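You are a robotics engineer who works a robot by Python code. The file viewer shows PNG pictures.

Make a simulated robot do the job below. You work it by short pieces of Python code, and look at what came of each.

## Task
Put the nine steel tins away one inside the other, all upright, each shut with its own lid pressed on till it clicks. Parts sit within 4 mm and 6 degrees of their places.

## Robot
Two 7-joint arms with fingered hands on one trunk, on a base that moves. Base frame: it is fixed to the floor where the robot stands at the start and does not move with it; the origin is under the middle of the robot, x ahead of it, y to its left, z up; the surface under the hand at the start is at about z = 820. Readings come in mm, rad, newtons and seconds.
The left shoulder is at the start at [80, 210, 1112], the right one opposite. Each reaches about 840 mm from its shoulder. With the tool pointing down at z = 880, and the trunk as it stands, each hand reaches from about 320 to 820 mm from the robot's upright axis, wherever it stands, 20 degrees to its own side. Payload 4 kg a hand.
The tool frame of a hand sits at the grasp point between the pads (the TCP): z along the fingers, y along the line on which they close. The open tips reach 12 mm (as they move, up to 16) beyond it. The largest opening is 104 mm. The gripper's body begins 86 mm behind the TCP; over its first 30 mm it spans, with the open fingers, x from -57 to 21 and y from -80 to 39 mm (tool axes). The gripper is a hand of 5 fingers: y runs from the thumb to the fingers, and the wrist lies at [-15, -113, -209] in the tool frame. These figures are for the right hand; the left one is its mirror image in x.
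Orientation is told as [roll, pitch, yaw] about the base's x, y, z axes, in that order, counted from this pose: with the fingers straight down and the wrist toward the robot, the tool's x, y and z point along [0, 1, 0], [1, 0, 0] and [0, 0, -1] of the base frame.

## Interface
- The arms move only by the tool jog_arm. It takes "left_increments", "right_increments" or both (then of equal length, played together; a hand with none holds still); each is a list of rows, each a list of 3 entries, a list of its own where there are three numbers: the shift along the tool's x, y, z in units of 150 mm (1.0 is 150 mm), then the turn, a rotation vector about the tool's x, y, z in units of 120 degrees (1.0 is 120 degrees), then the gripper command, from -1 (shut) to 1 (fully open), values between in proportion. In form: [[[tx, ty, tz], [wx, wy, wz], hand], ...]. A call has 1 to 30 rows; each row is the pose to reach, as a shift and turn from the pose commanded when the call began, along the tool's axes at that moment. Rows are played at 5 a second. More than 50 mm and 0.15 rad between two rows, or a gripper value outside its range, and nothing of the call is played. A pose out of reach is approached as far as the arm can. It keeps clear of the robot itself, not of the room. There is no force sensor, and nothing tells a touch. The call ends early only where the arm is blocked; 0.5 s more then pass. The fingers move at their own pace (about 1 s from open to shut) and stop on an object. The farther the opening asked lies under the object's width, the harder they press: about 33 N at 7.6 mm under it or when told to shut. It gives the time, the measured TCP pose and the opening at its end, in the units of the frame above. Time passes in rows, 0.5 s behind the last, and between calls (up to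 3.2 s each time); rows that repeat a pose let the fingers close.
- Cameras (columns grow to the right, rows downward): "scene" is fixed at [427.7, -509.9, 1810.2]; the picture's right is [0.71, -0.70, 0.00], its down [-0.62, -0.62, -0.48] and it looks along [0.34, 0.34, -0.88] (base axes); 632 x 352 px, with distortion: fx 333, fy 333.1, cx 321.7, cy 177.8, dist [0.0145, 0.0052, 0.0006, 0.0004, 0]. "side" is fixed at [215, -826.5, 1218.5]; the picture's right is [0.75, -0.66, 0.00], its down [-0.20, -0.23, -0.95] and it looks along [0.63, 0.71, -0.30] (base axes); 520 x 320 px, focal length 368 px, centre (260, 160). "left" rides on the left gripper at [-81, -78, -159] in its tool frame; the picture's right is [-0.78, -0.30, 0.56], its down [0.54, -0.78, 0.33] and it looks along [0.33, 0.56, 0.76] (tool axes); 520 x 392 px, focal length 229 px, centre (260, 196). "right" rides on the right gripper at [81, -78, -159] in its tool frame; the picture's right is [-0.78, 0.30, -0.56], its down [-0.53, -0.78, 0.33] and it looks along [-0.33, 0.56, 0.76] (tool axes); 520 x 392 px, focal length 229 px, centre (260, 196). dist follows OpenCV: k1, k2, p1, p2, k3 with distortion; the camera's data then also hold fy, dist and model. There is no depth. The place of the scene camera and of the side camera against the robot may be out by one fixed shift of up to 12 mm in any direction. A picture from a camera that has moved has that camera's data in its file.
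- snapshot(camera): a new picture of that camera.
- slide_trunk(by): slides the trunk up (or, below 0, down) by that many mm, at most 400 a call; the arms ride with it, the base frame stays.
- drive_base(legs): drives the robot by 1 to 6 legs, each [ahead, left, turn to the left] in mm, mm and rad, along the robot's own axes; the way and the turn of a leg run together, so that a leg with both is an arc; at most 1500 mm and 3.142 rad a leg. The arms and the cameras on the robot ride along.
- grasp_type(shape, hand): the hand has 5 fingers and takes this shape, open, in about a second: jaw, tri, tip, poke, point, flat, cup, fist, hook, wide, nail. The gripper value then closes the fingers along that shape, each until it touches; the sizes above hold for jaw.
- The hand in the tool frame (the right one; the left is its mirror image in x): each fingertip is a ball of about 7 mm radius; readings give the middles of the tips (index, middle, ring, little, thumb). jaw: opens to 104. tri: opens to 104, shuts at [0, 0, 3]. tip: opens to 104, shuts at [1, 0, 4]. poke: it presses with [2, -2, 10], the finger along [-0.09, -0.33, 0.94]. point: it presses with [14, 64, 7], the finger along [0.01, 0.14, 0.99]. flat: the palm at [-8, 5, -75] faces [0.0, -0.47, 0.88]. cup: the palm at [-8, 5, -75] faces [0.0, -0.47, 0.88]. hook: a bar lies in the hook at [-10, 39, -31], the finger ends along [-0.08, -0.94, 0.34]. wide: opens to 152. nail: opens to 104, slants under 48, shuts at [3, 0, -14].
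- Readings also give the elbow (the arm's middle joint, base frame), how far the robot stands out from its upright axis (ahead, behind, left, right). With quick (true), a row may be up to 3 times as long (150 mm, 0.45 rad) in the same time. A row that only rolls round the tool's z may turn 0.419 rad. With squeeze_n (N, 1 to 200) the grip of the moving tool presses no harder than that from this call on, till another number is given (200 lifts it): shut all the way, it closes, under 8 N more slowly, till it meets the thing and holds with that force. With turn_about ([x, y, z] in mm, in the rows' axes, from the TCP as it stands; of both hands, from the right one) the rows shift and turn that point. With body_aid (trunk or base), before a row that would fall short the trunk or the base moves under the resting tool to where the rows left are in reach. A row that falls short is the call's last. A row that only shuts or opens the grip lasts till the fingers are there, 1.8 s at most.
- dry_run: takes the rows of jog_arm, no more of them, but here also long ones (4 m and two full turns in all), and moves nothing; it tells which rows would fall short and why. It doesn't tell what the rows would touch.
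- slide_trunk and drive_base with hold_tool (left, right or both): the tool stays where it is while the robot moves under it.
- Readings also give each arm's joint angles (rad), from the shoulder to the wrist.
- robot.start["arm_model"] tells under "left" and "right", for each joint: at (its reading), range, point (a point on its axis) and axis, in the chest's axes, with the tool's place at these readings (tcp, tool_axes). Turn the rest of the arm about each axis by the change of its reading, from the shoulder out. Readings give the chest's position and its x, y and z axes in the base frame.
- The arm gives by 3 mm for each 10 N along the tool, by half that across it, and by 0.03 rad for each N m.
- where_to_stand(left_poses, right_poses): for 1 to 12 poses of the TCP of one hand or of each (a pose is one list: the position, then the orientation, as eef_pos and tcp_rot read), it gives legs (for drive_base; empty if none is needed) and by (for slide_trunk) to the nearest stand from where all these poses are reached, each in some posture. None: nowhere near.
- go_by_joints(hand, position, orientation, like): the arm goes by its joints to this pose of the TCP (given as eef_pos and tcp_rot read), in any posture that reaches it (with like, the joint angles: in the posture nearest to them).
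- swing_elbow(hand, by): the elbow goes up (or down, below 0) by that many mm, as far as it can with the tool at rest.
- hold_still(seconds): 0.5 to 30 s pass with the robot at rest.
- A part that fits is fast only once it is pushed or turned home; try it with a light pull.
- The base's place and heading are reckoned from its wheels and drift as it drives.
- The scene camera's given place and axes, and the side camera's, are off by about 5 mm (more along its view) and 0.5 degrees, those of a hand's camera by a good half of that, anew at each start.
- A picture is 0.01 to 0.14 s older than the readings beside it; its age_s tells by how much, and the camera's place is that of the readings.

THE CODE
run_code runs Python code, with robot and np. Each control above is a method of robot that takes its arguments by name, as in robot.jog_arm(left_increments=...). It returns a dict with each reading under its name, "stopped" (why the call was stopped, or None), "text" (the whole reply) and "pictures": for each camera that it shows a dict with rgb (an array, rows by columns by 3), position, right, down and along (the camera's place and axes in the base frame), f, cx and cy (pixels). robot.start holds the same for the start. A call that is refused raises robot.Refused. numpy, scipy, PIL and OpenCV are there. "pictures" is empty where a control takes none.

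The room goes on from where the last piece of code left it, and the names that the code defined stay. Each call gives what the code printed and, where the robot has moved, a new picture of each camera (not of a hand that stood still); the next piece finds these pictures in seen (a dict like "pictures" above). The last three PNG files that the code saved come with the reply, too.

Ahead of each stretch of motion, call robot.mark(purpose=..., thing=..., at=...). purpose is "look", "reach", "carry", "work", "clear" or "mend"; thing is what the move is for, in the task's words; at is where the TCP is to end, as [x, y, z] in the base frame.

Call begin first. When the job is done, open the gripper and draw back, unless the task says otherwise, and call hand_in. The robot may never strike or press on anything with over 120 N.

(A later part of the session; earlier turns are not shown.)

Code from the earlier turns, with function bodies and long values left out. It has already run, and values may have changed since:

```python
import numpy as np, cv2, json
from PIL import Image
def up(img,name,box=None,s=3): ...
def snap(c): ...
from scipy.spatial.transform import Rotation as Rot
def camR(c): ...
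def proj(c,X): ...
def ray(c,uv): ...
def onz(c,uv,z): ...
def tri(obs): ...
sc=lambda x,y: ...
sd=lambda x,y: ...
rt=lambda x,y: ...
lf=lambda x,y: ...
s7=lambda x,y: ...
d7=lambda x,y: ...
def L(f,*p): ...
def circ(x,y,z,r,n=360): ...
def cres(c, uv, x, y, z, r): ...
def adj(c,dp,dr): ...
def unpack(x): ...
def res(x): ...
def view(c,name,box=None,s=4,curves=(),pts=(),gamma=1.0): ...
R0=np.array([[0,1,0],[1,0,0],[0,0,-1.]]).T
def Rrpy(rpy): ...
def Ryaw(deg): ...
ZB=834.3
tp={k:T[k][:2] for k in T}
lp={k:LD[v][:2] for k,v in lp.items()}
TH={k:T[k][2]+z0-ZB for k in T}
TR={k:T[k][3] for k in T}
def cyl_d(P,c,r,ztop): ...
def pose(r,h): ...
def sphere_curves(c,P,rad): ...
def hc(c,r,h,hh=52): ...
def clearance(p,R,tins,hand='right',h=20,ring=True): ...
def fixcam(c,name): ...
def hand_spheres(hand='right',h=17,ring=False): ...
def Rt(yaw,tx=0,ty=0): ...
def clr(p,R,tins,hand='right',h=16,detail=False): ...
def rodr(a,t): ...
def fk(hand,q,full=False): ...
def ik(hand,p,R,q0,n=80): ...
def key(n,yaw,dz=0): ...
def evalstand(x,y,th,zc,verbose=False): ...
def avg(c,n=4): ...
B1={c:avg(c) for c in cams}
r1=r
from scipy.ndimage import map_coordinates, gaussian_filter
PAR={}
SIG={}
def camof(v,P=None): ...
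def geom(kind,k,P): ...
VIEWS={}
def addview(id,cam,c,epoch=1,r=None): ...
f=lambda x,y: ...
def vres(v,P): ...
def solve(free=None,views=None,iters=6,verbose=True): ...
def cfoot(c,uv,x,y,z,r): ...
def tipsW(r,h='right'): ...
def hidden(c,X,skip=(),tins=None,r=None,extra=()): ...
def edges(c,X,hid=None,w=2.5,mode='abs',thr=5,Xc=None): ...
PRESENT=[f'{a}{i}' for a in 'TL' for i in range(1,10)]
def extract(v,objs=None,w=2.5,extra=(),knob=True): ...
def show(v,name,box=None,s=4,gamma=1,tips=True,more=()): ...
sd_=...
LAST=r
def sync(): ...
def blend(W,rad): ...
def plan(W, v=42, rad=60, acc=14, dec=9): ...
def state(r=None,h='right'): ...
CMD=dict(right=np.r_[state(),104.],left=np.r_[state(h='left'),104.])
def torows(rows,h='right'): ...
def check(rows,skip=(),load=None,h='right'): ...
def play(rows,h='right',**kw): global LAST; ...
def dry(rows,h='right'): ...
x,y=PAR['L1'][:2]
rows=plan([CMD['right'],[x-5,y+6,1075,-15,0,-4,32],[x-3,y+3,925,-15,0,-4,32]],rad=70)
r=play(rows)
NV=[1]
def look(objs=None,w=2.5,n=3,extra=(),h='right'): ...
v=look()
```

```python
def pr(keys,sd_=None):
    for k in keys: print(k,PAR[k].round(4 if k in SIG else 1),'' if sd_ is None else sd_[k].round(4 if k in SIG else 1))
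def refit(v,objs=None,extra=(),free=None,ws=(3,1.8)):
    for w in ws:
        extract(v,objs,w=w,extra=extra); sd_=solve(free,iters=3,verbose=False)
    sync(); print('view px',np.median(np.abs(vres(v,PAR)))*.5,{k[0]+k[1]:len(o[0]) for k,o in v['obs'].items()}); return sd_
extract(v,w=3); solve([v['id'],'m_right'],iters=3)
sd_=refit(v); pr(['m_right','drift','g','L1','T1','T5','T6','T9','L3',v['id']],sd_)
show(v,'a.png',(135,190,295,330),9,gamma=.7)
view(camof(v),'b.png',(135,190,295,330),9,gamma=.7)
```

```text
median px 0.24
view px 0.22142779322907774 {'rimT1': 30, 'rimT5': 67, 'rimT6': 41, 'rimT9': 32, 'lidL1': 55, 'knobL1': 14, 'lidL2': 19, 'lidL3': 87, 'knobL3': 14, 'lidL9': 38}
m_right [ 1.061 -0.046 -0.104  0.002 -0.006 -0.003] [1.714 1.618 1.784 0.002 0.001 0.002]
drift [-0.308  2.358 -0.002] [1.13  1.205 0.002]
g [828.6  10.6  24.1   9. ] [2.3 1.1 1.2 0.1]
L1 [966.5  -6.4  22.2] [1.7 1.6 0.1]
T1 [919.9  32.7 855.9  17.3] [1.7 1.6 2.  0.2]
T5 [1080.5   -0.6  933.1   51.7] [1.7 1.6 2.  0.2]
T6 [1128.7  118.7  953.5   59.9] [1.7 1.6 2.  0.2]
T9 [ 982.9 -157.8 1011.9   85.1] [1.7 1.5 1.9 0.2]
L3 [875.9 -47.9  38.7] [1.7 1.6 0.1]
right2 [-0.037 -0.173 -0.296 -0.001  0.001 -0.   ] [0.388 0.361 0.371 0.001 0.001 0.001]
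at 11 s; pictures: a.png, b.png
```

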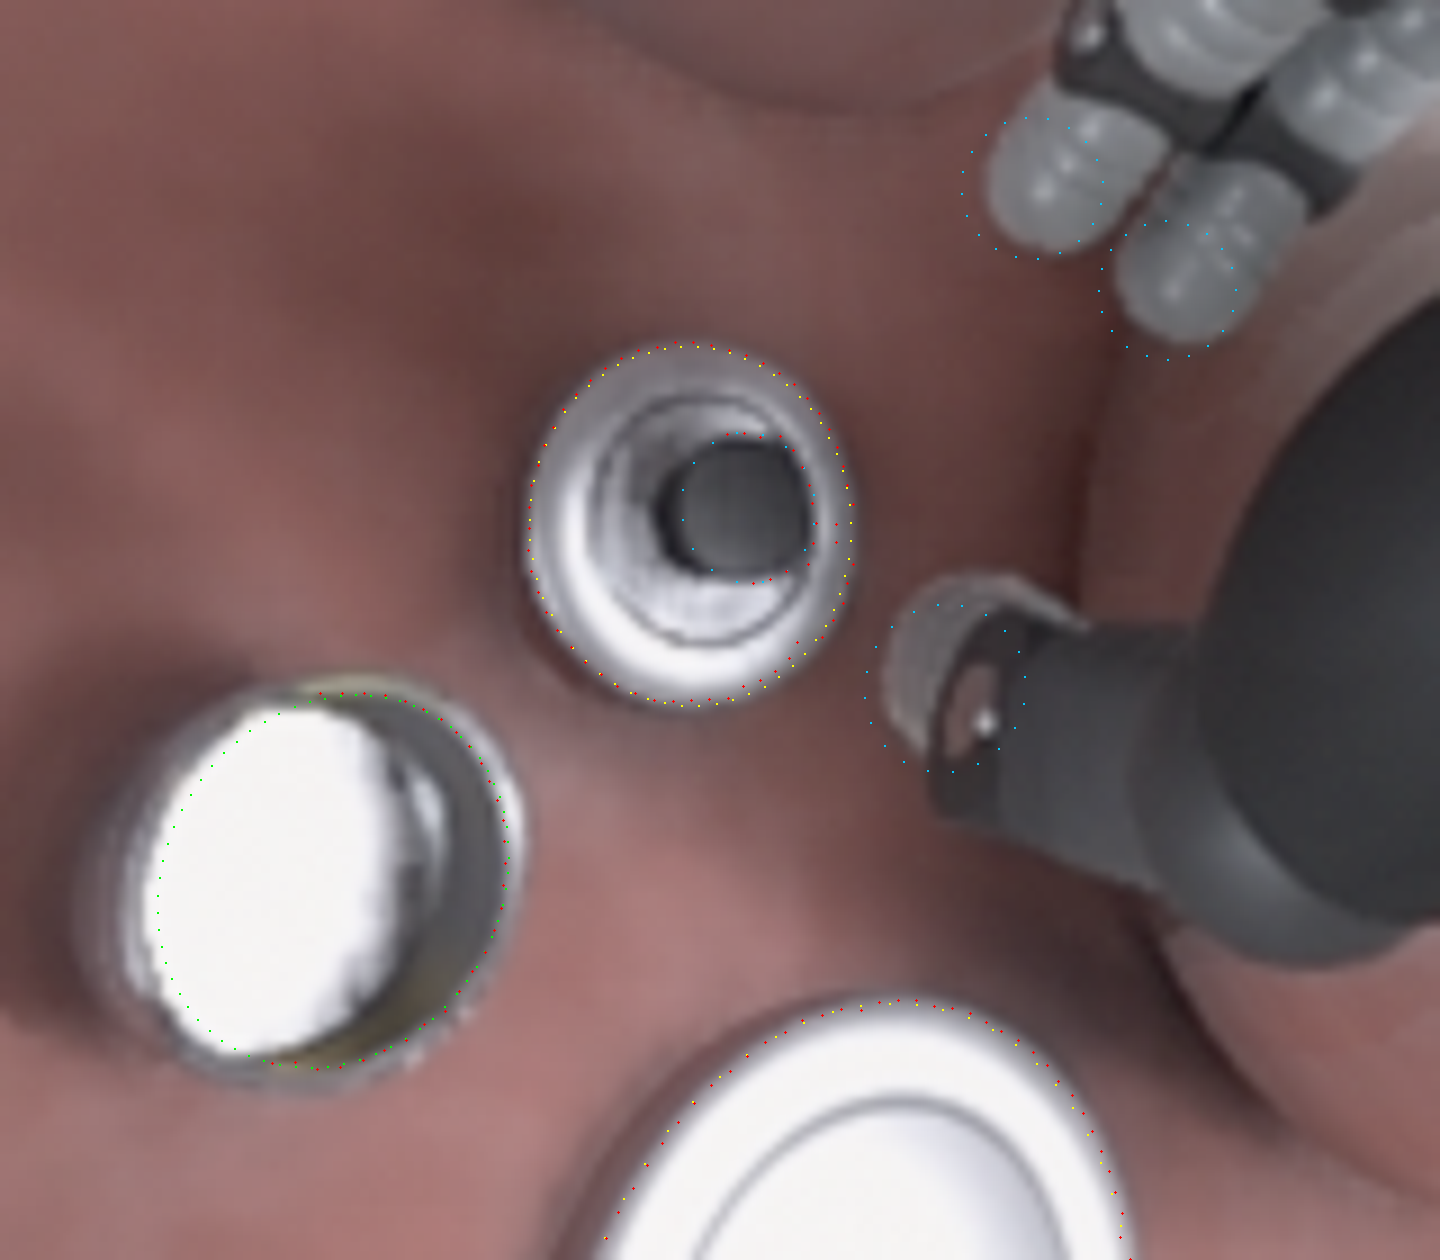

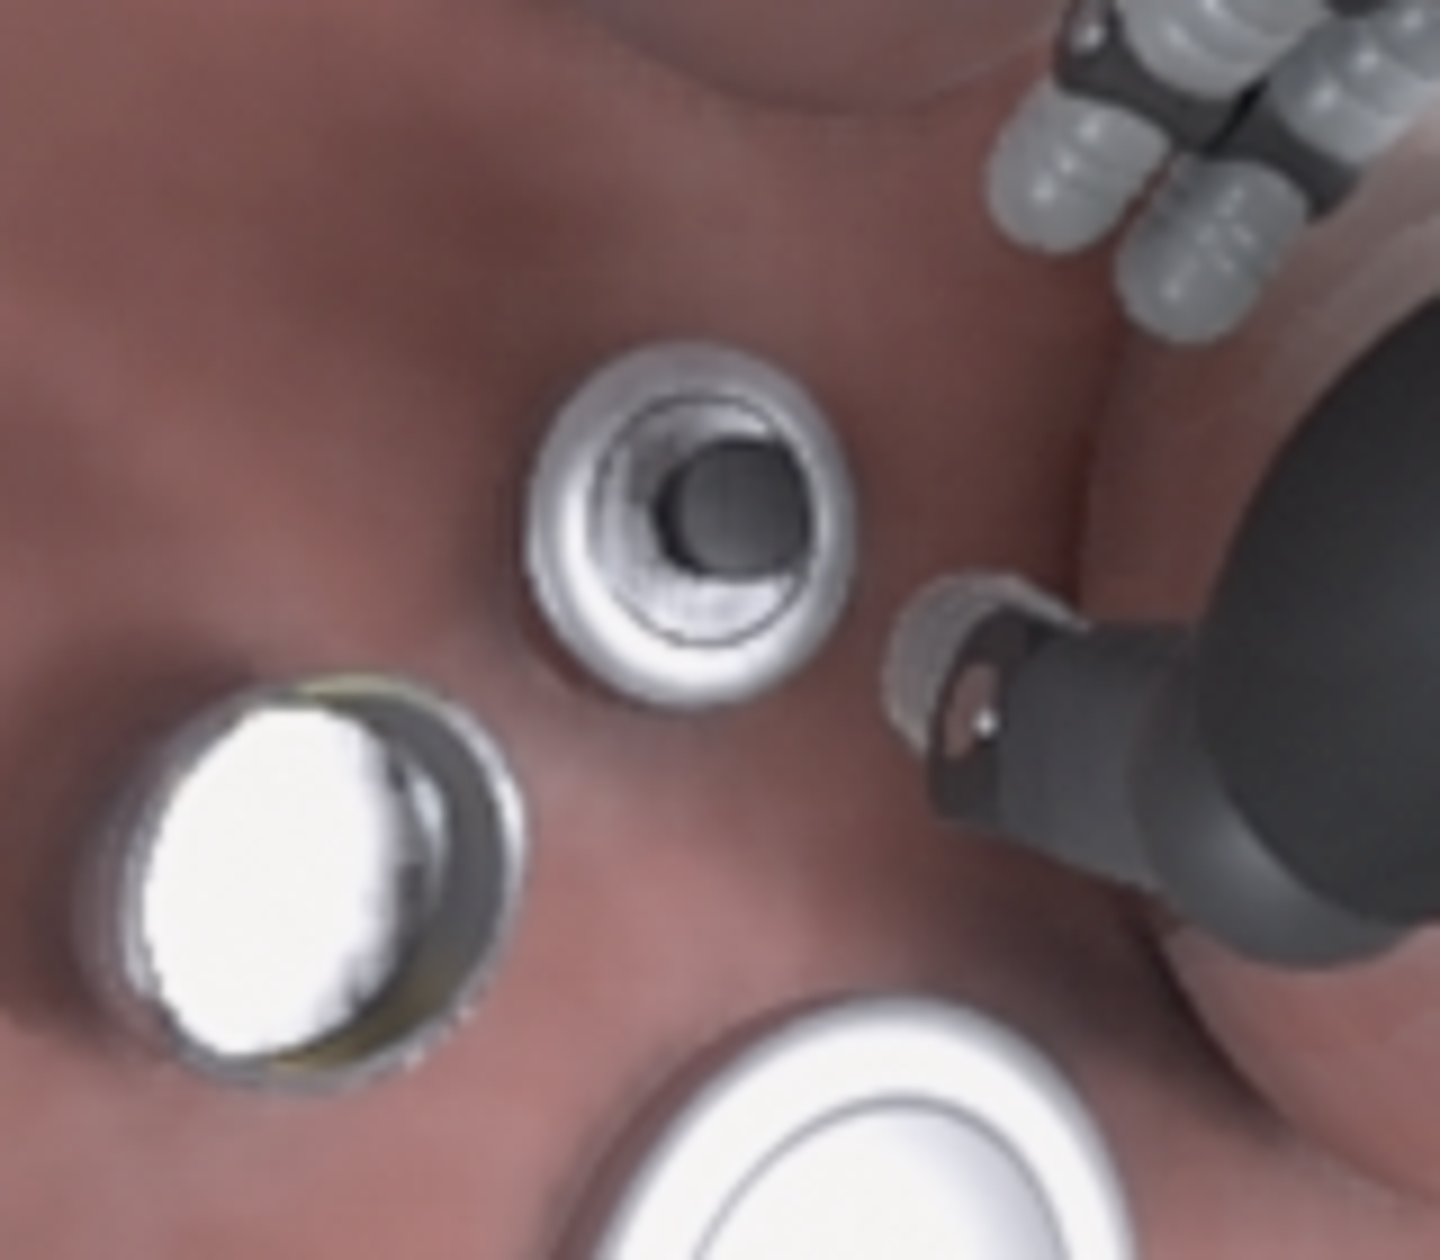

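```python
f=lambda x,y:np.array([135+x/9,190+y/9])
v['obs'][('pt','tips')]=((tipsW(v['r'])[[0,1,4]],L(f,(1052,186),(1184,276),(963,662))),.9)
vs=addview('side1','side',B1['side'],1,r1); f=lambda x,y:np.array([190+x/8,y/8])
vs['obs'][('pt','tips')]=((tipsW(r1)[[0,1,4]],L(f,(890,368),(935,372),(645,370))),.6)
sd_=solve(iters=3); sync(); pr(['m_right','drift','g','L1','T1','T9'],sd_)
def resync(h='right'): CMD[h][:6]=state(h=h)
resync(); ZB=PAR['g'][0]; sync()
def tcp_for(pw,ang,off):   # TCP position that puts tool point off at world point pw
    return np.array(pw,float)-Rt(*ang)@np.array(off,float)
ang=(-15,0,-4); kz=PAR['g'][0]+PAR['g'][2]
p=tcp_for([*PAR['L1'][:2],kz-4.5],ang,[0,1,3.5]); print(p)
rows=plan([CMD['right'],[*p[:2],p[2]+25,*ang,27],[*p,*ang,27]],v=25,rad=20,dec=5); print(check(rows))
```

```text
median px 0.21
m_right [-0.404  0.795 -0.91   0.002 -0.005 -0.004] [0.619 0.694 0.973 0.002 0.001 0.002]
drift [-0.721  2.324 -0.002] [1.075 1.149 0.002]
g [827.7  10.6  24.1   9. ] [1.4 1.1 1.2 0.1]
L1 [965.2  -5.2  22.2] [0.6 0.7 0.1]
T1 [918.5  34.  855.   17.3] [0.6 0.7 1.  0.2]
T9 [ 981.6 -156.8 1011.2   85.1] [0.7 0.7 0.8 0.2]
[964.276  -4.667 850.784]
7 rows; hand clearance (np.float64(10.5), 'T9', (-43, 28, -48)) at row 5
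at 11 s; pictures: none, as the robot has not moved
```

```python
p[2]=851.5
rows=plan([CMD['right'],[*p[:2],p[2]+25,*ang,27],[*p,*ang,27]],v=25,rad=20,dec=5)
r=play(rows); print(r['right_fingertips']); print(tipsW(r)[[0,1,4]])
v=look(); show(v,'a.png',(170,160,330,320),8,gamma=.7)
view(camof(dict(cam='side',c=avg('side'))),'b.png',(230,130,300,185),14,gamma=.7)
```

```text
t 12.4 cmd [964.3  -4.7 851.5 -15.    0.   -4.   27. ] 
  meas-cmd [ 1.72 -1.03  3.4  -0.13 -0.06 -0.01] w 26.9 elbow [631.6, -178.7, 1075.6] chest z 1304.4
[[8.5, 19.5, 3.8], [-9.1, 21.5, 3.2], [-24.9, -6.7, -55.0], [-37.0, -8.1, -61.0], [-0.1, -22.2, 2.6]]
[[986.972  -2.861 850.534]
 [984.33  -20.29  852.366]
 [944.498  -0.18  852.291]]
at 12 s; pictures: scene, right, side, a.png, b.png
```

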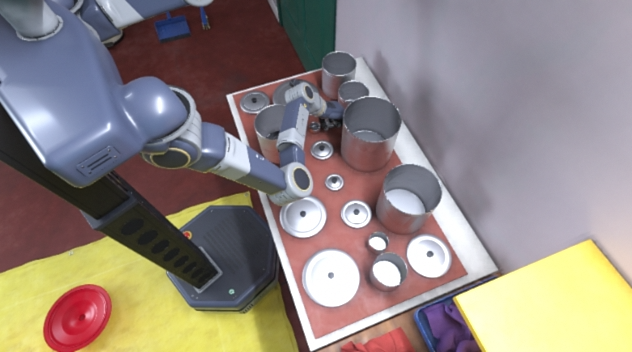

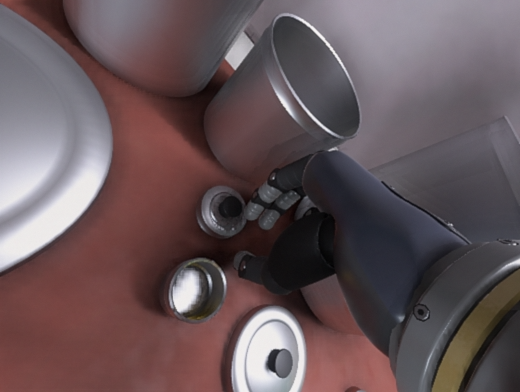

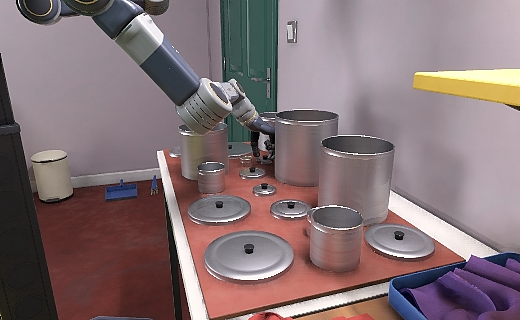

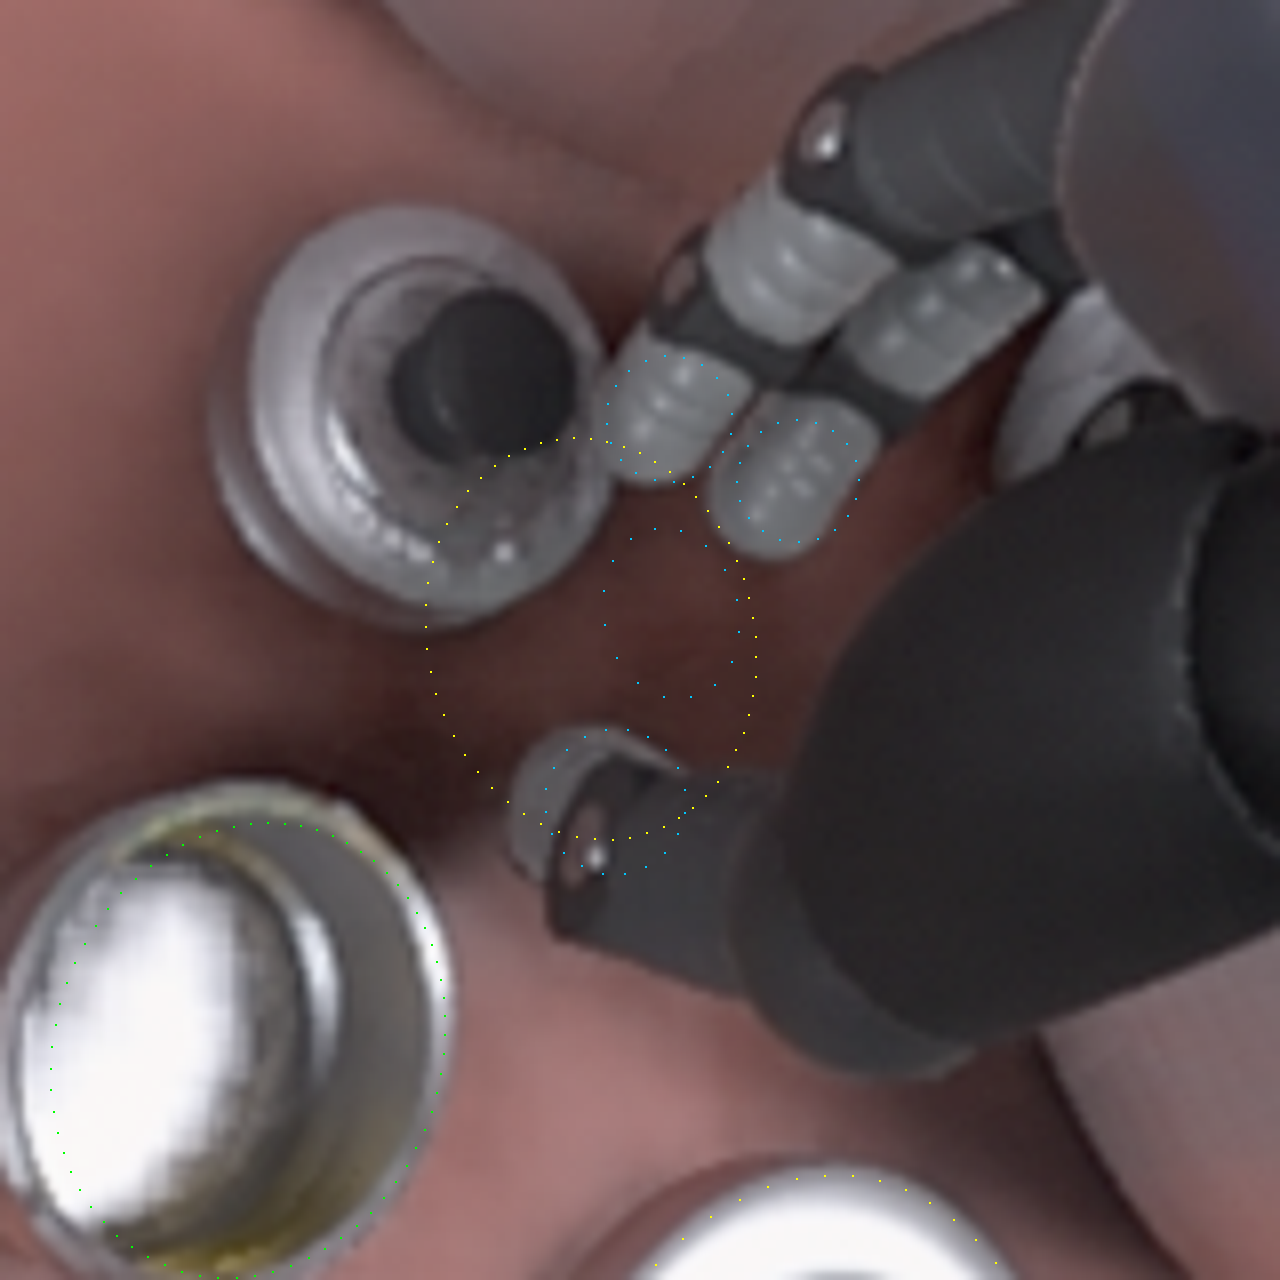

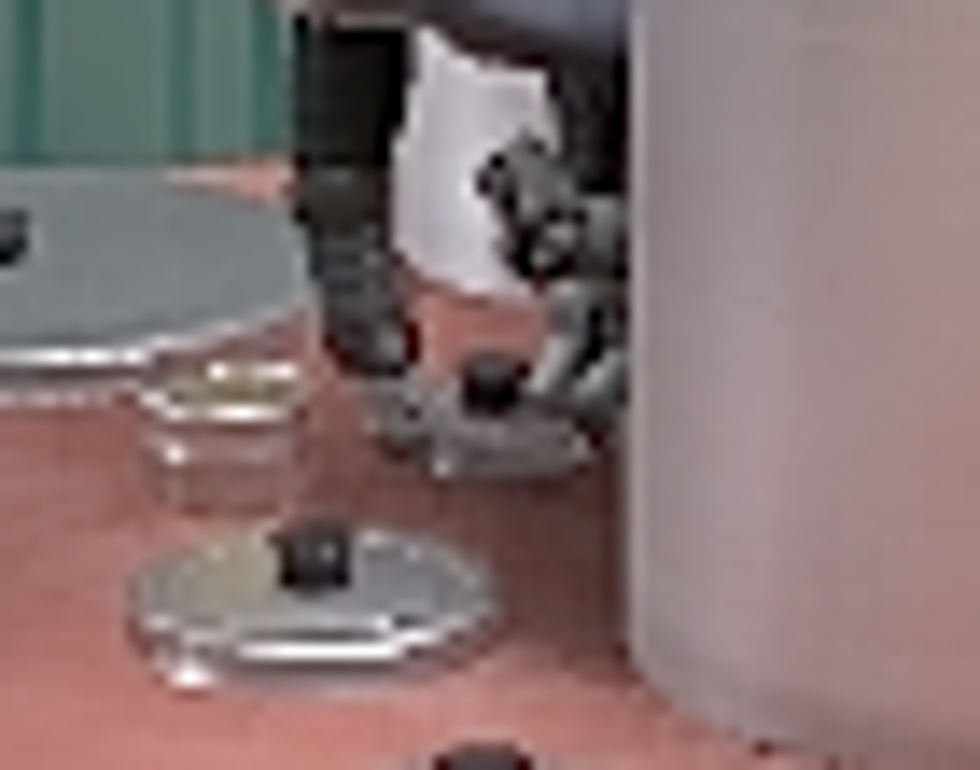

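```python
r=robot.snapshot(camera='right'); print(r['text']); LAST=r if 'right_eef_pos' in r else LAST
print(v['c']['position'],r['pictures']['right']['position'])
v['r']=LAST; print(tipsW(LAST)[[0,1,4]])
cs=camof(dict(cam='side',c=avg('side')))
view(cs,'b.png',(230,130,300,185),14,[(q,1) for q in sphere_curves(cs,tipsW(LAST)[[0,1,4]],[7]*3)]+[circ(*geom('rim','T1',PAR),40),(circ(*geom('lid','L3',PAR),40),2)],gamma=.7)
show(v,'a.png',None,3,gamma=.7)
```

```text
taken
[ 912.6  103.5 1007.5] [ 912.6  103.5 1007.5]
[[986.972  -2.861 850.534]
 [984.33  -20.29  852.366]
 [944.498  -0.18  852.291]]
at 12 s; pictures: b.png, a.png
```

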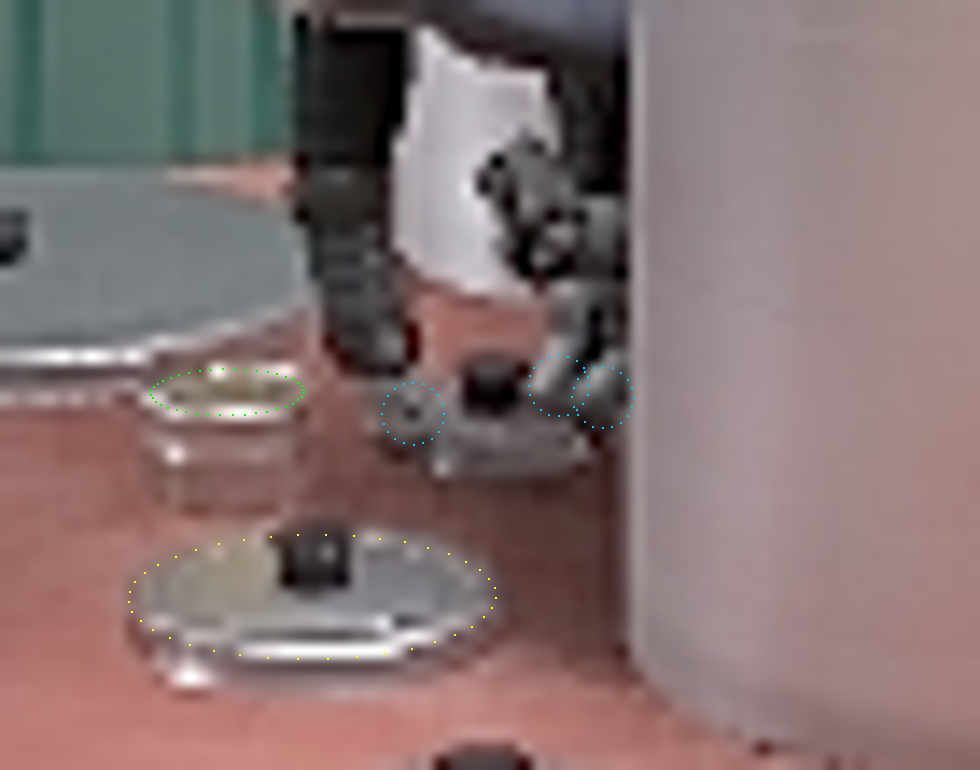

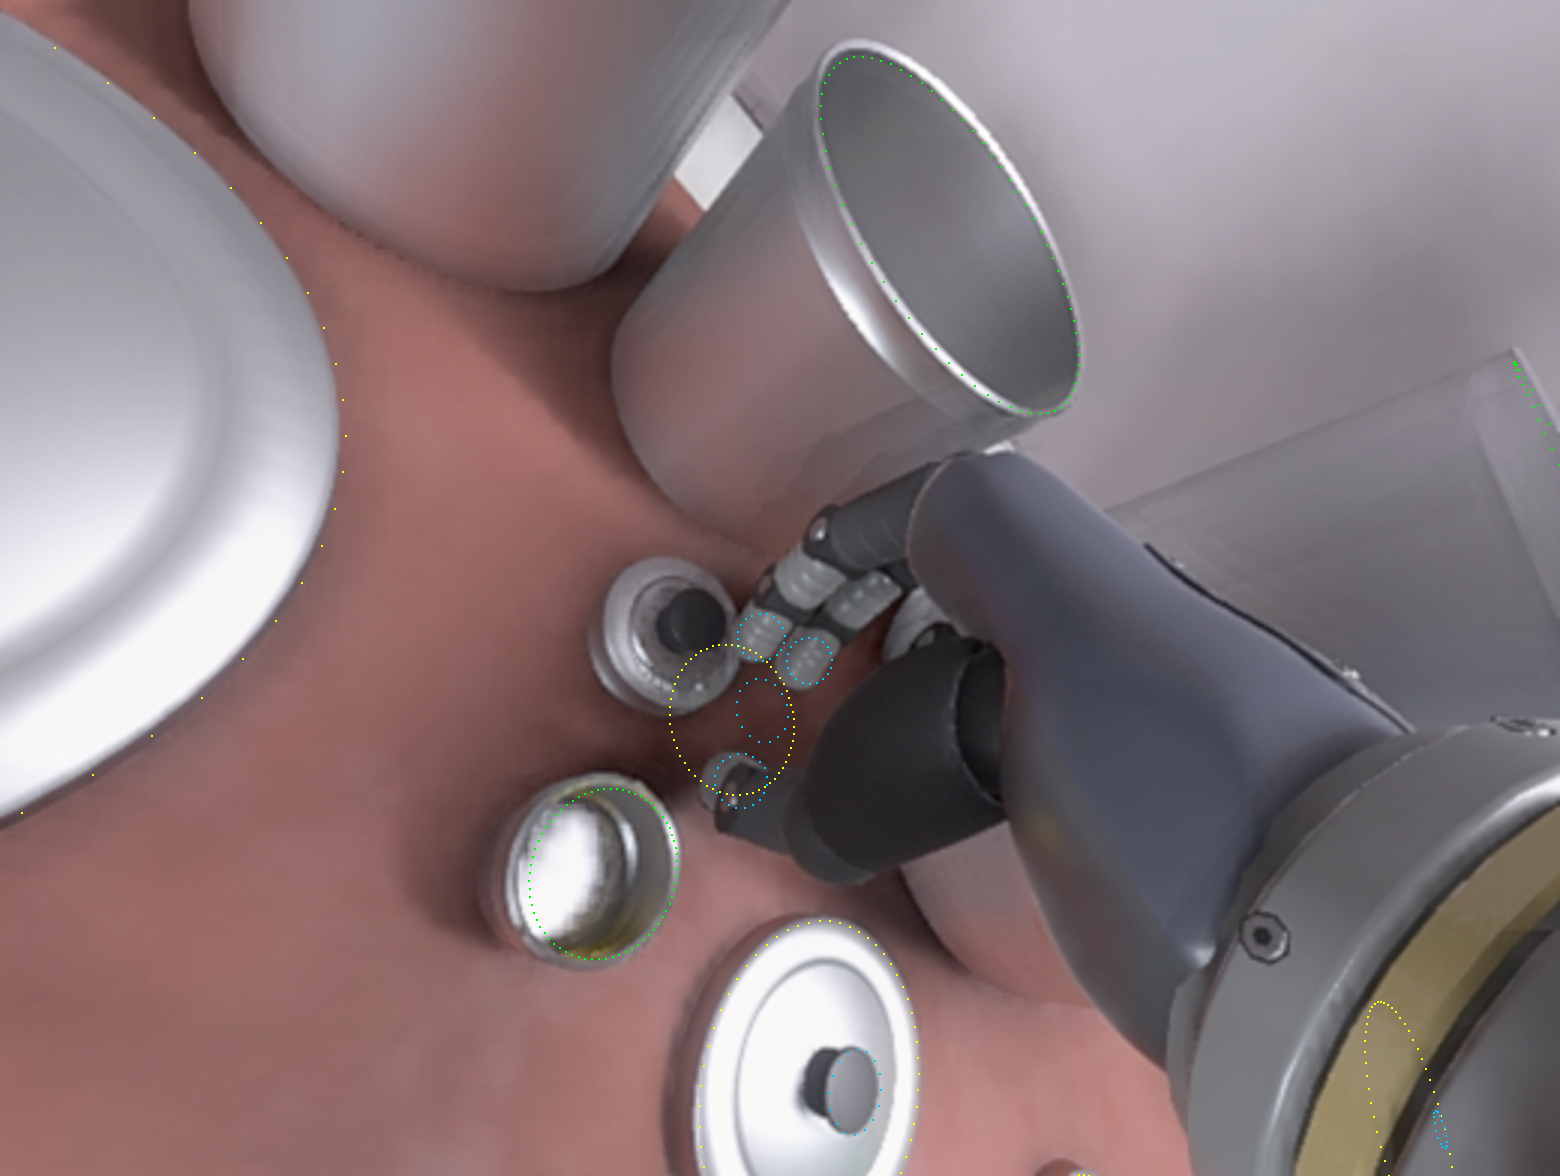

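```python
MOUNT={}
for h in ('right','left'):
    ps=[];Rs=[]
    for vv in (VIEWS[h+'0'],VIEWS[h+'1']):
        p_,R_=pose(vv['r'],h); ps.append(R_.T@(vv['c']['position']-p_)); Rs.append(camR(vv['c'])@R_)
    print(h,ps,Rs[0]); MOUNT[h]=(ps[0],Rs[0])
def tcp_from_cam(c,h='right'):
    R=camR(c).T@MOUNT[h][1]; return c['position']-R@MOUNT[h][0],R
def rest(v):
    h=v['cam']; p_,R_=tcp_from_cam(v['c'],h); r=dict(v['r']); r[h+'_eef_pos']=p_; r[h+'_tcp_rot']=Rot.from_matrix(R_@R0.T).as_euler('xyz'); return r
for n in ('right2','right3'):
    vv=VIEWS[n]; print(n,state(vv['r']).round(2),state(rest(vv)).round(2))
print(CMD['right'])
c=camof(v); print('knob now',onz(c,[[170+497/8,160+373/8]],PAR['g'][0]+PAR['g'][2]))
```

```text
right [array([  82.059,  -79.518, -158.959]), array([  80.778,  -80.523, -159.498])] [[-0.777  0.296 -0.556]
 [-0.535 -0.776  0.334]
 [-0.333  0.556  0.762]]
left [array([ -79.721,  -79.161, -160.163]), array([ -81.199,  -78.475, -158.063])] [[-0.775 -0.298  0.557]
 [ 0.537 -0.776  0.332]
 [ 0.334  0.556  0.761]]
right2 [961.8    0.5  925.1  -14.79  -0.11  -4.13] [963.11  -3.41 926.37 -14.76  -0.1   -4.24]
right3 [966.    -5.7  854.9  -15.13  -0.06  -4.01] [965.36  -7.16 854.87 -15.07  -0.08  -4.07]
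[964.276  -4.667 851.5   -15.      0.     -4.     27.   ]
knob now [[984.412  20.05  851.792]]
at 12 s; pictures: none, as the robot has not moved
```

```python
MOUNT={'right':(np.array([81,-78,-159.]),MOUNT['right'][1]),'left':(np.array([-81,-78,-159.]),MOUNT['left'][1])}
for n,vv in VIEWS.items():
    if n in SIG: SIG[n]=np.array([.9,.9,.9,.0015,.0015,.0015])
def addview(id,cam,c,epoch=1,r=None):
    VIEWS[id]=dict(id=id,cam=cam,c=c,epoch=epoch,obs={},r=r)
    if cam in('left','right'): PAR[id]=np.zeros(6); SIG[id]=np.array([.9,.9,.9,.0015,.0015,.0015])
    return VIEWS[id]
# a pseudo-view in the tool frame: fingertips seen by the hand camera
def toolcam(c,h='right'):
    d=dict(c); d['position']=MOUNT[h][0].copy(); d['right'],d['down'],d['along']=MOUNT[h][1]; return d
VIEWS['right2']['obs'].pop(('pt','tips'))
f=lambda x,y:np.array([135+x/9,190+y/9]); f3=lambda x,y:np.array([170+x/8,160+y/8])
VIEWS['tool']=dict(id='tool',cam='right',c=toolcam(v['c']),epoch=1,r=None,obs={
 ('pt','a'):((np.array(VIEWS['right2']['r']['right_fingertips'])[[0,1,4]],L(f,(1052,186),(1184,276),(963,662))),1.),
 ('pt','b'):((np.array(LAST['right_fingertips'])[[0,1,4]],L(f3,(658,425),(772,500),(585,800))),1.)})
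PAR['L1o']=PAR['L1'].copy()
for vv in VIEWS.values():
    for key_ in list(vv['obs']):
        if key_[1]=='L1': vv['obs'][(key_[0],'L1o')]=vv['obs'].pop(key_)
PAR['L1'][:2]=[984.4,20]; SIG.pop('L1',None)
extract(v,w=4); solve([v['id'],'L1'],iters=3)
sd_=refit(v); pr(['m_right','drift','g','L1o','L1','T1','T5','T9','L3','right1','right2','right3'],sd_)
def tcp_of(v):
    # best estimate of the true tool pose for a hand view
    P=dict(PAR); P['m_'+v['cam']]=np.zeros(6); return tcp_from_cam(camof(v,P),v['cam'])
def tips_v(v,idx=[0,1,4]):
    p_,R_=tcp_of(v); return np.array(v['r'][v['cam']+'_fingertips'])[idx]@R_.T+p_
print(tcp_of(VIEWS['right2'])[0],tcp_of(v)[0]); print(tips_v(v))
c=camof(v); g=geom('lid','L1',PAR)
show(v,'a.png',(185,170,295,280),12,gamma=.7,tips=False,more=[(circ(g[0],g[1],PAR['g'][0],g[3],50),3)]+[(q,1) for q in sphere_curves(c,tips_v(v),[7]*3)])
view(camof(dict(cam='scene',c=avg('scene'))),'b.png',(270,60,400,180),9,gamma=.7)
```

```text
median px 0.27
view px 0.16860689923297079 {'rimT1': 52, 'rimT5': 90, 'rimT9': 8, 'lidL1': 64, 'knobL1': 11, 'lidL3': 59, 'knobL3': 17, 'lidL9': 32}
m_right [ 1.9    1.427 -0.358  0.002 -0.005 -0.003] [0.451 0.548 1.006 0.002 0.002 0.002]
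drift [-0.033  2.781 -0.001] [1.511 1.44  0.002]
g [829.2  10.7  23.8   9.1] [1.6 1.1 1.1 0.1]
L1o [965.1  -6.6  22.2] [0.7 0.7 0.2]
L1 [984.5  16.2  22.5] [0.8 0.8 0.2]
T1 [918.5  32.5 855.9  17.5] [0.7 0.8 1.1 0.1]
T5 [1078.6   -0.8  933.9   51.6] [0.9 0.8 1.  0.2]
T9 [ 981.7 -158.  1012.3   85. ] [0.8 0.8 0.9 0.3]
L3 [874.6 -48.2  38.8] [0.7 0.8 0.1]
right1 [-0.05  -0.406  0.401  0.     0.    -0.001] [0.686 0.645 0.635 0.001 0.001 0.001]
right2 [-0.27  -0.416 -0.761 -0.001  0.001 -0.   ] [0.588 0.569 0.534 0.001 0.001 0.001]
right3 [ 0.423  0.431  0.615  0.    -0.001  0.   ] [0.632 0.573 0.574 0.001 0.001 0.001]
[962.081  -1.098 926.707] [964.024  -6.665 854.496]
[[984.994  -3.821 850.122]
 [982.363 -21.248 851.984]
 [942.518  -1.163 851.881]]
at 12 s; pictures: a.png, b.png
```

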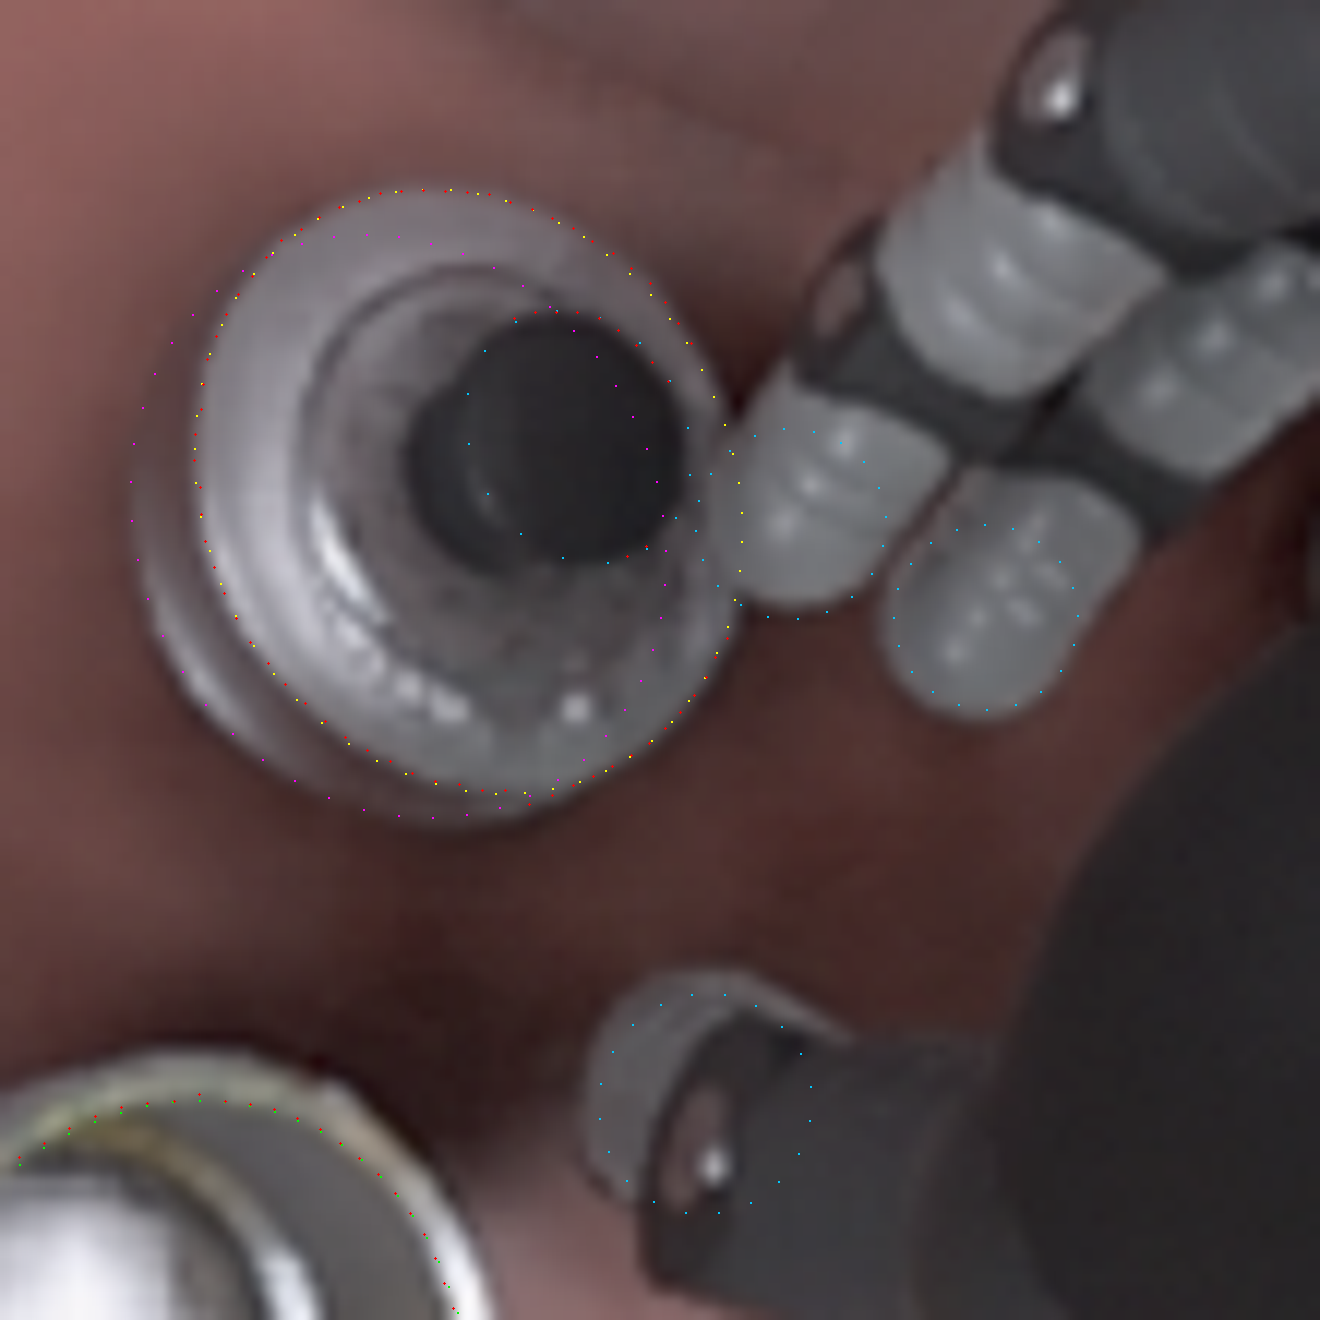

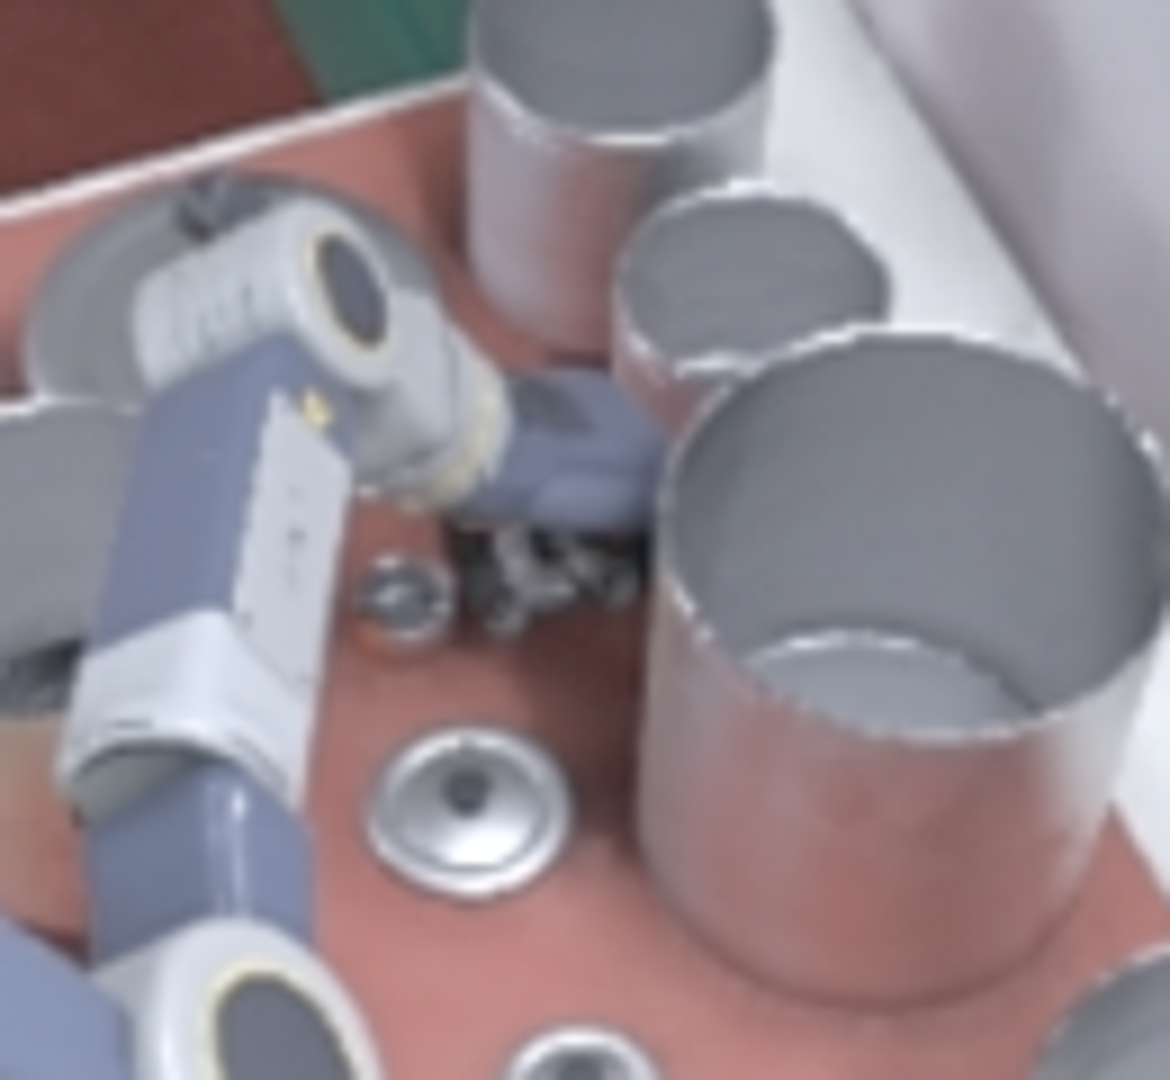

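```python
ZB=PAR['g'][0]; sync()
tins=[f'T{i}' for i in range(1,10)]
for y in range(-90,61,10):
    o=[]
    for tx,ty in ((0,0),(0,-4),(0,4),(-4,0),(-4,-4),(-7,0)):
        p=tcp_for([*PAR['L1'][:2],849.5],(y,tx,ty),[0,1,3.5]); o.append(float(clr(p,Rt(y,tx,ty),tins,h=14)))
    print(y,o,[(float(a),b,c) for a,b,c in clr(tcp_for([*PAR['L1'][:2],849.5],(y,0,0),[0,1,3.5]),Rt(y),tins,h=14,detail=True)[:2]])
```

```text
-90 [16.7, 11.0, 22.1, 16.5, 11.1, 16.7] [(16.7, 'T5', (12, 23, -74)), (32.6, 'T9', (-8, 47, -38))]
-80 [12.9, 7.6, 18.3, 13.9, 8.6, 14.9] [(12.9, 'T5', (12, 23, -74)), (31.8, 'T9', (-8, 47, -38))]
-70 [9.7, 4.7, 13.6, 10.9, 6.8, 11.5] [(9.7, 'T5', (11, 31, -56)), (31.1, 'T1', (0, -22, -8))]
-60 [4.5, 1.8, 7.3, 5.6, 2.9, 6.5] [(4.5, 'T5', (10, 40, -38)), (27.3, 'T1', (0, -22, -8))]
-50 [-0.7, -3.1, 1.7, 1.0, -1.4, 2.4] [(-0.7, 'T5', (10, 40, -38)), (23.8, 'T1', (0, -22, -8))]
-40 [-4.6, -6.4, -2.7, -2.3, -4.1, -0.4] [(-4.6, 'T5', (10, 40, -38)), (21.0, 'T1', (0, -22, -8))]
-30 [-6.7, -7.8, -5.5, -3.9, -5.0, -1.7] [(-6.7, 'T5', (10, 40, -38)), (18.9, 'T1', (0, -22, -8))]
-20 [-8.3, -9.6, -7.0, -5.6, -6.8, -3.5] [(-8.3, 'T5', (-8, 47, -38)), (17.7, 'T1', (0, -22, -8))]
-10 [-12.1, -12.4, -11.6, -9.1, -9.4, -6.7] [(-12.1, 'T5', (-8, 47, -38)), (17.6, 'T1', (0, -22, -8))]
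0 [-13.4, -12.7, -13.8, -10.4, -9.8, -8.0] [(-13.4, 'T5', (-8, 47, -38)), (18.5, 'T1', (0, -22, -8))]
10 [-11.9, -10.4, -13.3, -9.3, -7.8, -7.2] [(-11.9, 'T5', (-8, 47, -38)), (20.4, 'T1', (0, -22, -8))]
20 [-9.5, -8.3, -10.6, -6.8, -5.5, -4.6] [(-9.5, 'T5', (-27, 35, -38)), (21.3, 'T9', (-15, -75, -158))]
30 [-12.9, -11.4, -14.1, -9.5, -7.9, -6.8] [(-12.9, 'T5', (-43, 28, -48)), (8.1, 'T9', (-15, -75, -158))]
40 [-16.8, -14.2, -19.0, -14.0, -11.4, -11.7] [(-16.8, 'T5', (-43, 28, -48)), (-4.3, 'T9', (-15, -75, -158))]
50 [-17.6, -14.3, -24.6, -20.7, -12.5, -24.1] [(-17.6, 'T5', (-43, 28, -48)), (-15.2, 'T9', (-15, -75, -158))]
60 [-23.7, -15.8, -30.9, -31.6, -23.2, -36.9] [(-23.7, 'T9', (-15, -75, -158)), (-16.9, 'T5', (-44, 23, -64))]
at 12 s; pictures: none, as the robot has not moved
```

```python
CMD['right'][:3]=[964.2,-6.5,853.7]
ang=(-68,0,2); p=tcp_for([*PAR['L1'][:2],849.5],ang,[0,1,3.5]); print(p)
W=[CMD['right'],[964,-5,884,-28,0,-3,33],[975,12,888,-62,0,1,33],[*p[:2],880,*ang,33],[*p[:2],866,*ang,33]]
rows=plan(W,v=35,rad=15,dec=7); print(check(rows)); print(rows.round(1)); dry(rows)
Rb=np.array(LAST['chest axes']).T
def ikw(w,q0=None):
    Rb=np.array(LAST['chest axes']).T; cp=np.array(LAST['chest position'])
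    q,e,m,pts=ik('right',Rb.T@(np.array(w[:3])-cp),Rb.T@Rt(*w[3:6]),LAST['right_joint angles'] if q0 is None else q0,30)
    return q.round(2),round(e,1),m.min().round(2),(Rb@pts[3]+cp).round()
print(LAST['right_joint angles'],ikw(rows[-1]))
```

```text
[984.03   17.032 852.998]
13 rows; hand clearance (np.float64(9.1), 'T9', (-43, 28, -48)) at row 2
[[964.2  -6.4 856.6 -16.3   0.   -3.9  27.6]
 [964.1  -5.9 864.8 -19.8   0.   -3.6  29.2]
 [964.4  -4.9 875.5 -25.3   0.   -3.2  31.3]
 [965.5  -2.8 881.2 -31.3   0.   -2.6  32.3]
 [967.1  -0.3 884.2 -37.2   0.   -1.9  32.8]
 [968.9   2.6 885.7 -43.1   0.   -1.2  33. ]
 [970.9   5.5 886.4 -49.    0.   -0.5  33. ]
 [973.1   8.6 886.7 -54.9   0.    0.2  33. ]
 [975.6  11.4 886.3 -60.    0.    0.8  33. ]
 [978.4  13.8 884.9 -64.1   0.    1.4  33. ]
 [982.4  16.1 879.3 -66.9   0.    1.8  33. ]
 [984.   17.  869.7 -68.    0.    2.   33. ]
 [984.   17.  866.  -68.    0.    2.   33. ]]
every row is in reach
right fingertips at the last pose, as now bent (base frame): [[1000.0, 3.0, 861.0], [984.0, -5.0, 860.0], [957.0, 14.0, 918.0], [945.0, 11.0, 924.0], [976.0, 39.0, 861.0]]
[0.588, 0.723, -1.422, 1.312, 0.112, -1.185, 1.086] (array([ 0.03,  0.8 , -0.9 ,  0.9 , -0.03, -1.62,  1.84]), np.float64(0.0), np.float64(0.39), array([ 686.,  -73., 1085.]))
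at 12 s; pictures: scene, side
```

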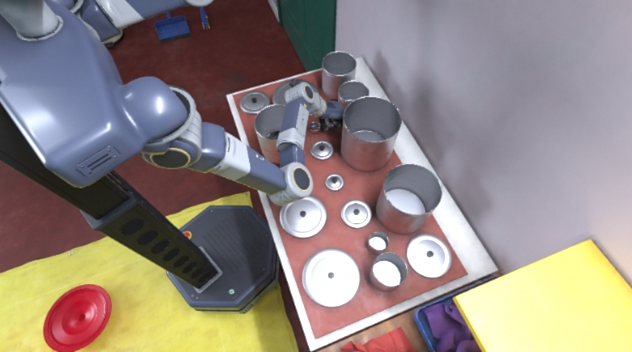

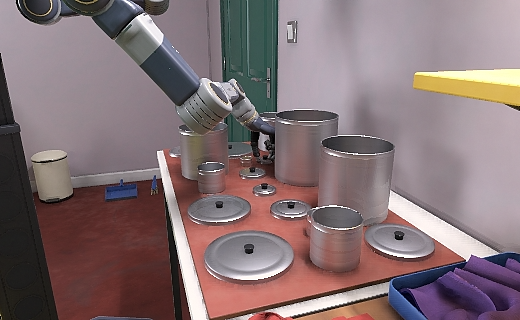

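```python
robot.mark(purpose='mend',thing='lid of the smallest tin',at=[984,17,854])
rows[:,6]=27
r=play(rows); print(r['right_fingertips'])
def show(v,name,box=None,s=4,gamma=.75,tips=True,more=()):
    c=camof(v); cur=list(more)
    for k in v.get('present',PRESENT):
        if k[0]=='T': cur.append(circ(*geom('rim',k,PAR),70))
        else: cur+=[(circ(*geom('lid',k,PAR),60),2),(circ(*geom('knob',k,PAR),16),1)]
    if tips and v['r']: cur+=[(q,1) for q in sphere_curves(c,tips_v(v),[7]*3)]
    im=view(c,None,box,s,cur,gamma=gamma); b=(max(0,int(box[0])),max(0,int(box[1]))) if box is not None else (0,0)
    for (kind,k),(uv,_) in v['obs'].items():
        if kind=='pt': continue
        for q in (np.atleast_2d(uv)-b)*s-.5: cv2.circle(im,(int(round(q[0])),int(round(q[1]))),1,(255,0,0),-1)
    Image.fromarray(im).save(name)
v=look(); show(v,'a.png',None,3)
```

```text
t 15.3 cmd [984.  17. 866. -68.   0.   2.  27.] 
  meas-cmd [-0.73  0.57 -0.7  -0.18  0.11 -0.28] w 26.9 elbow [693.8, -84.9, 1093.2] chest z 1303.9
[[8.7, 21.1, 4.3], [-9.1, 21.5, 3.2], [-24.9, -6.7, -55.0], [-37.0, -8.1, -61.0], [-0.1, -22.2, 2.6]]
at 15 s; pictures: scene, right, side, a.png
```

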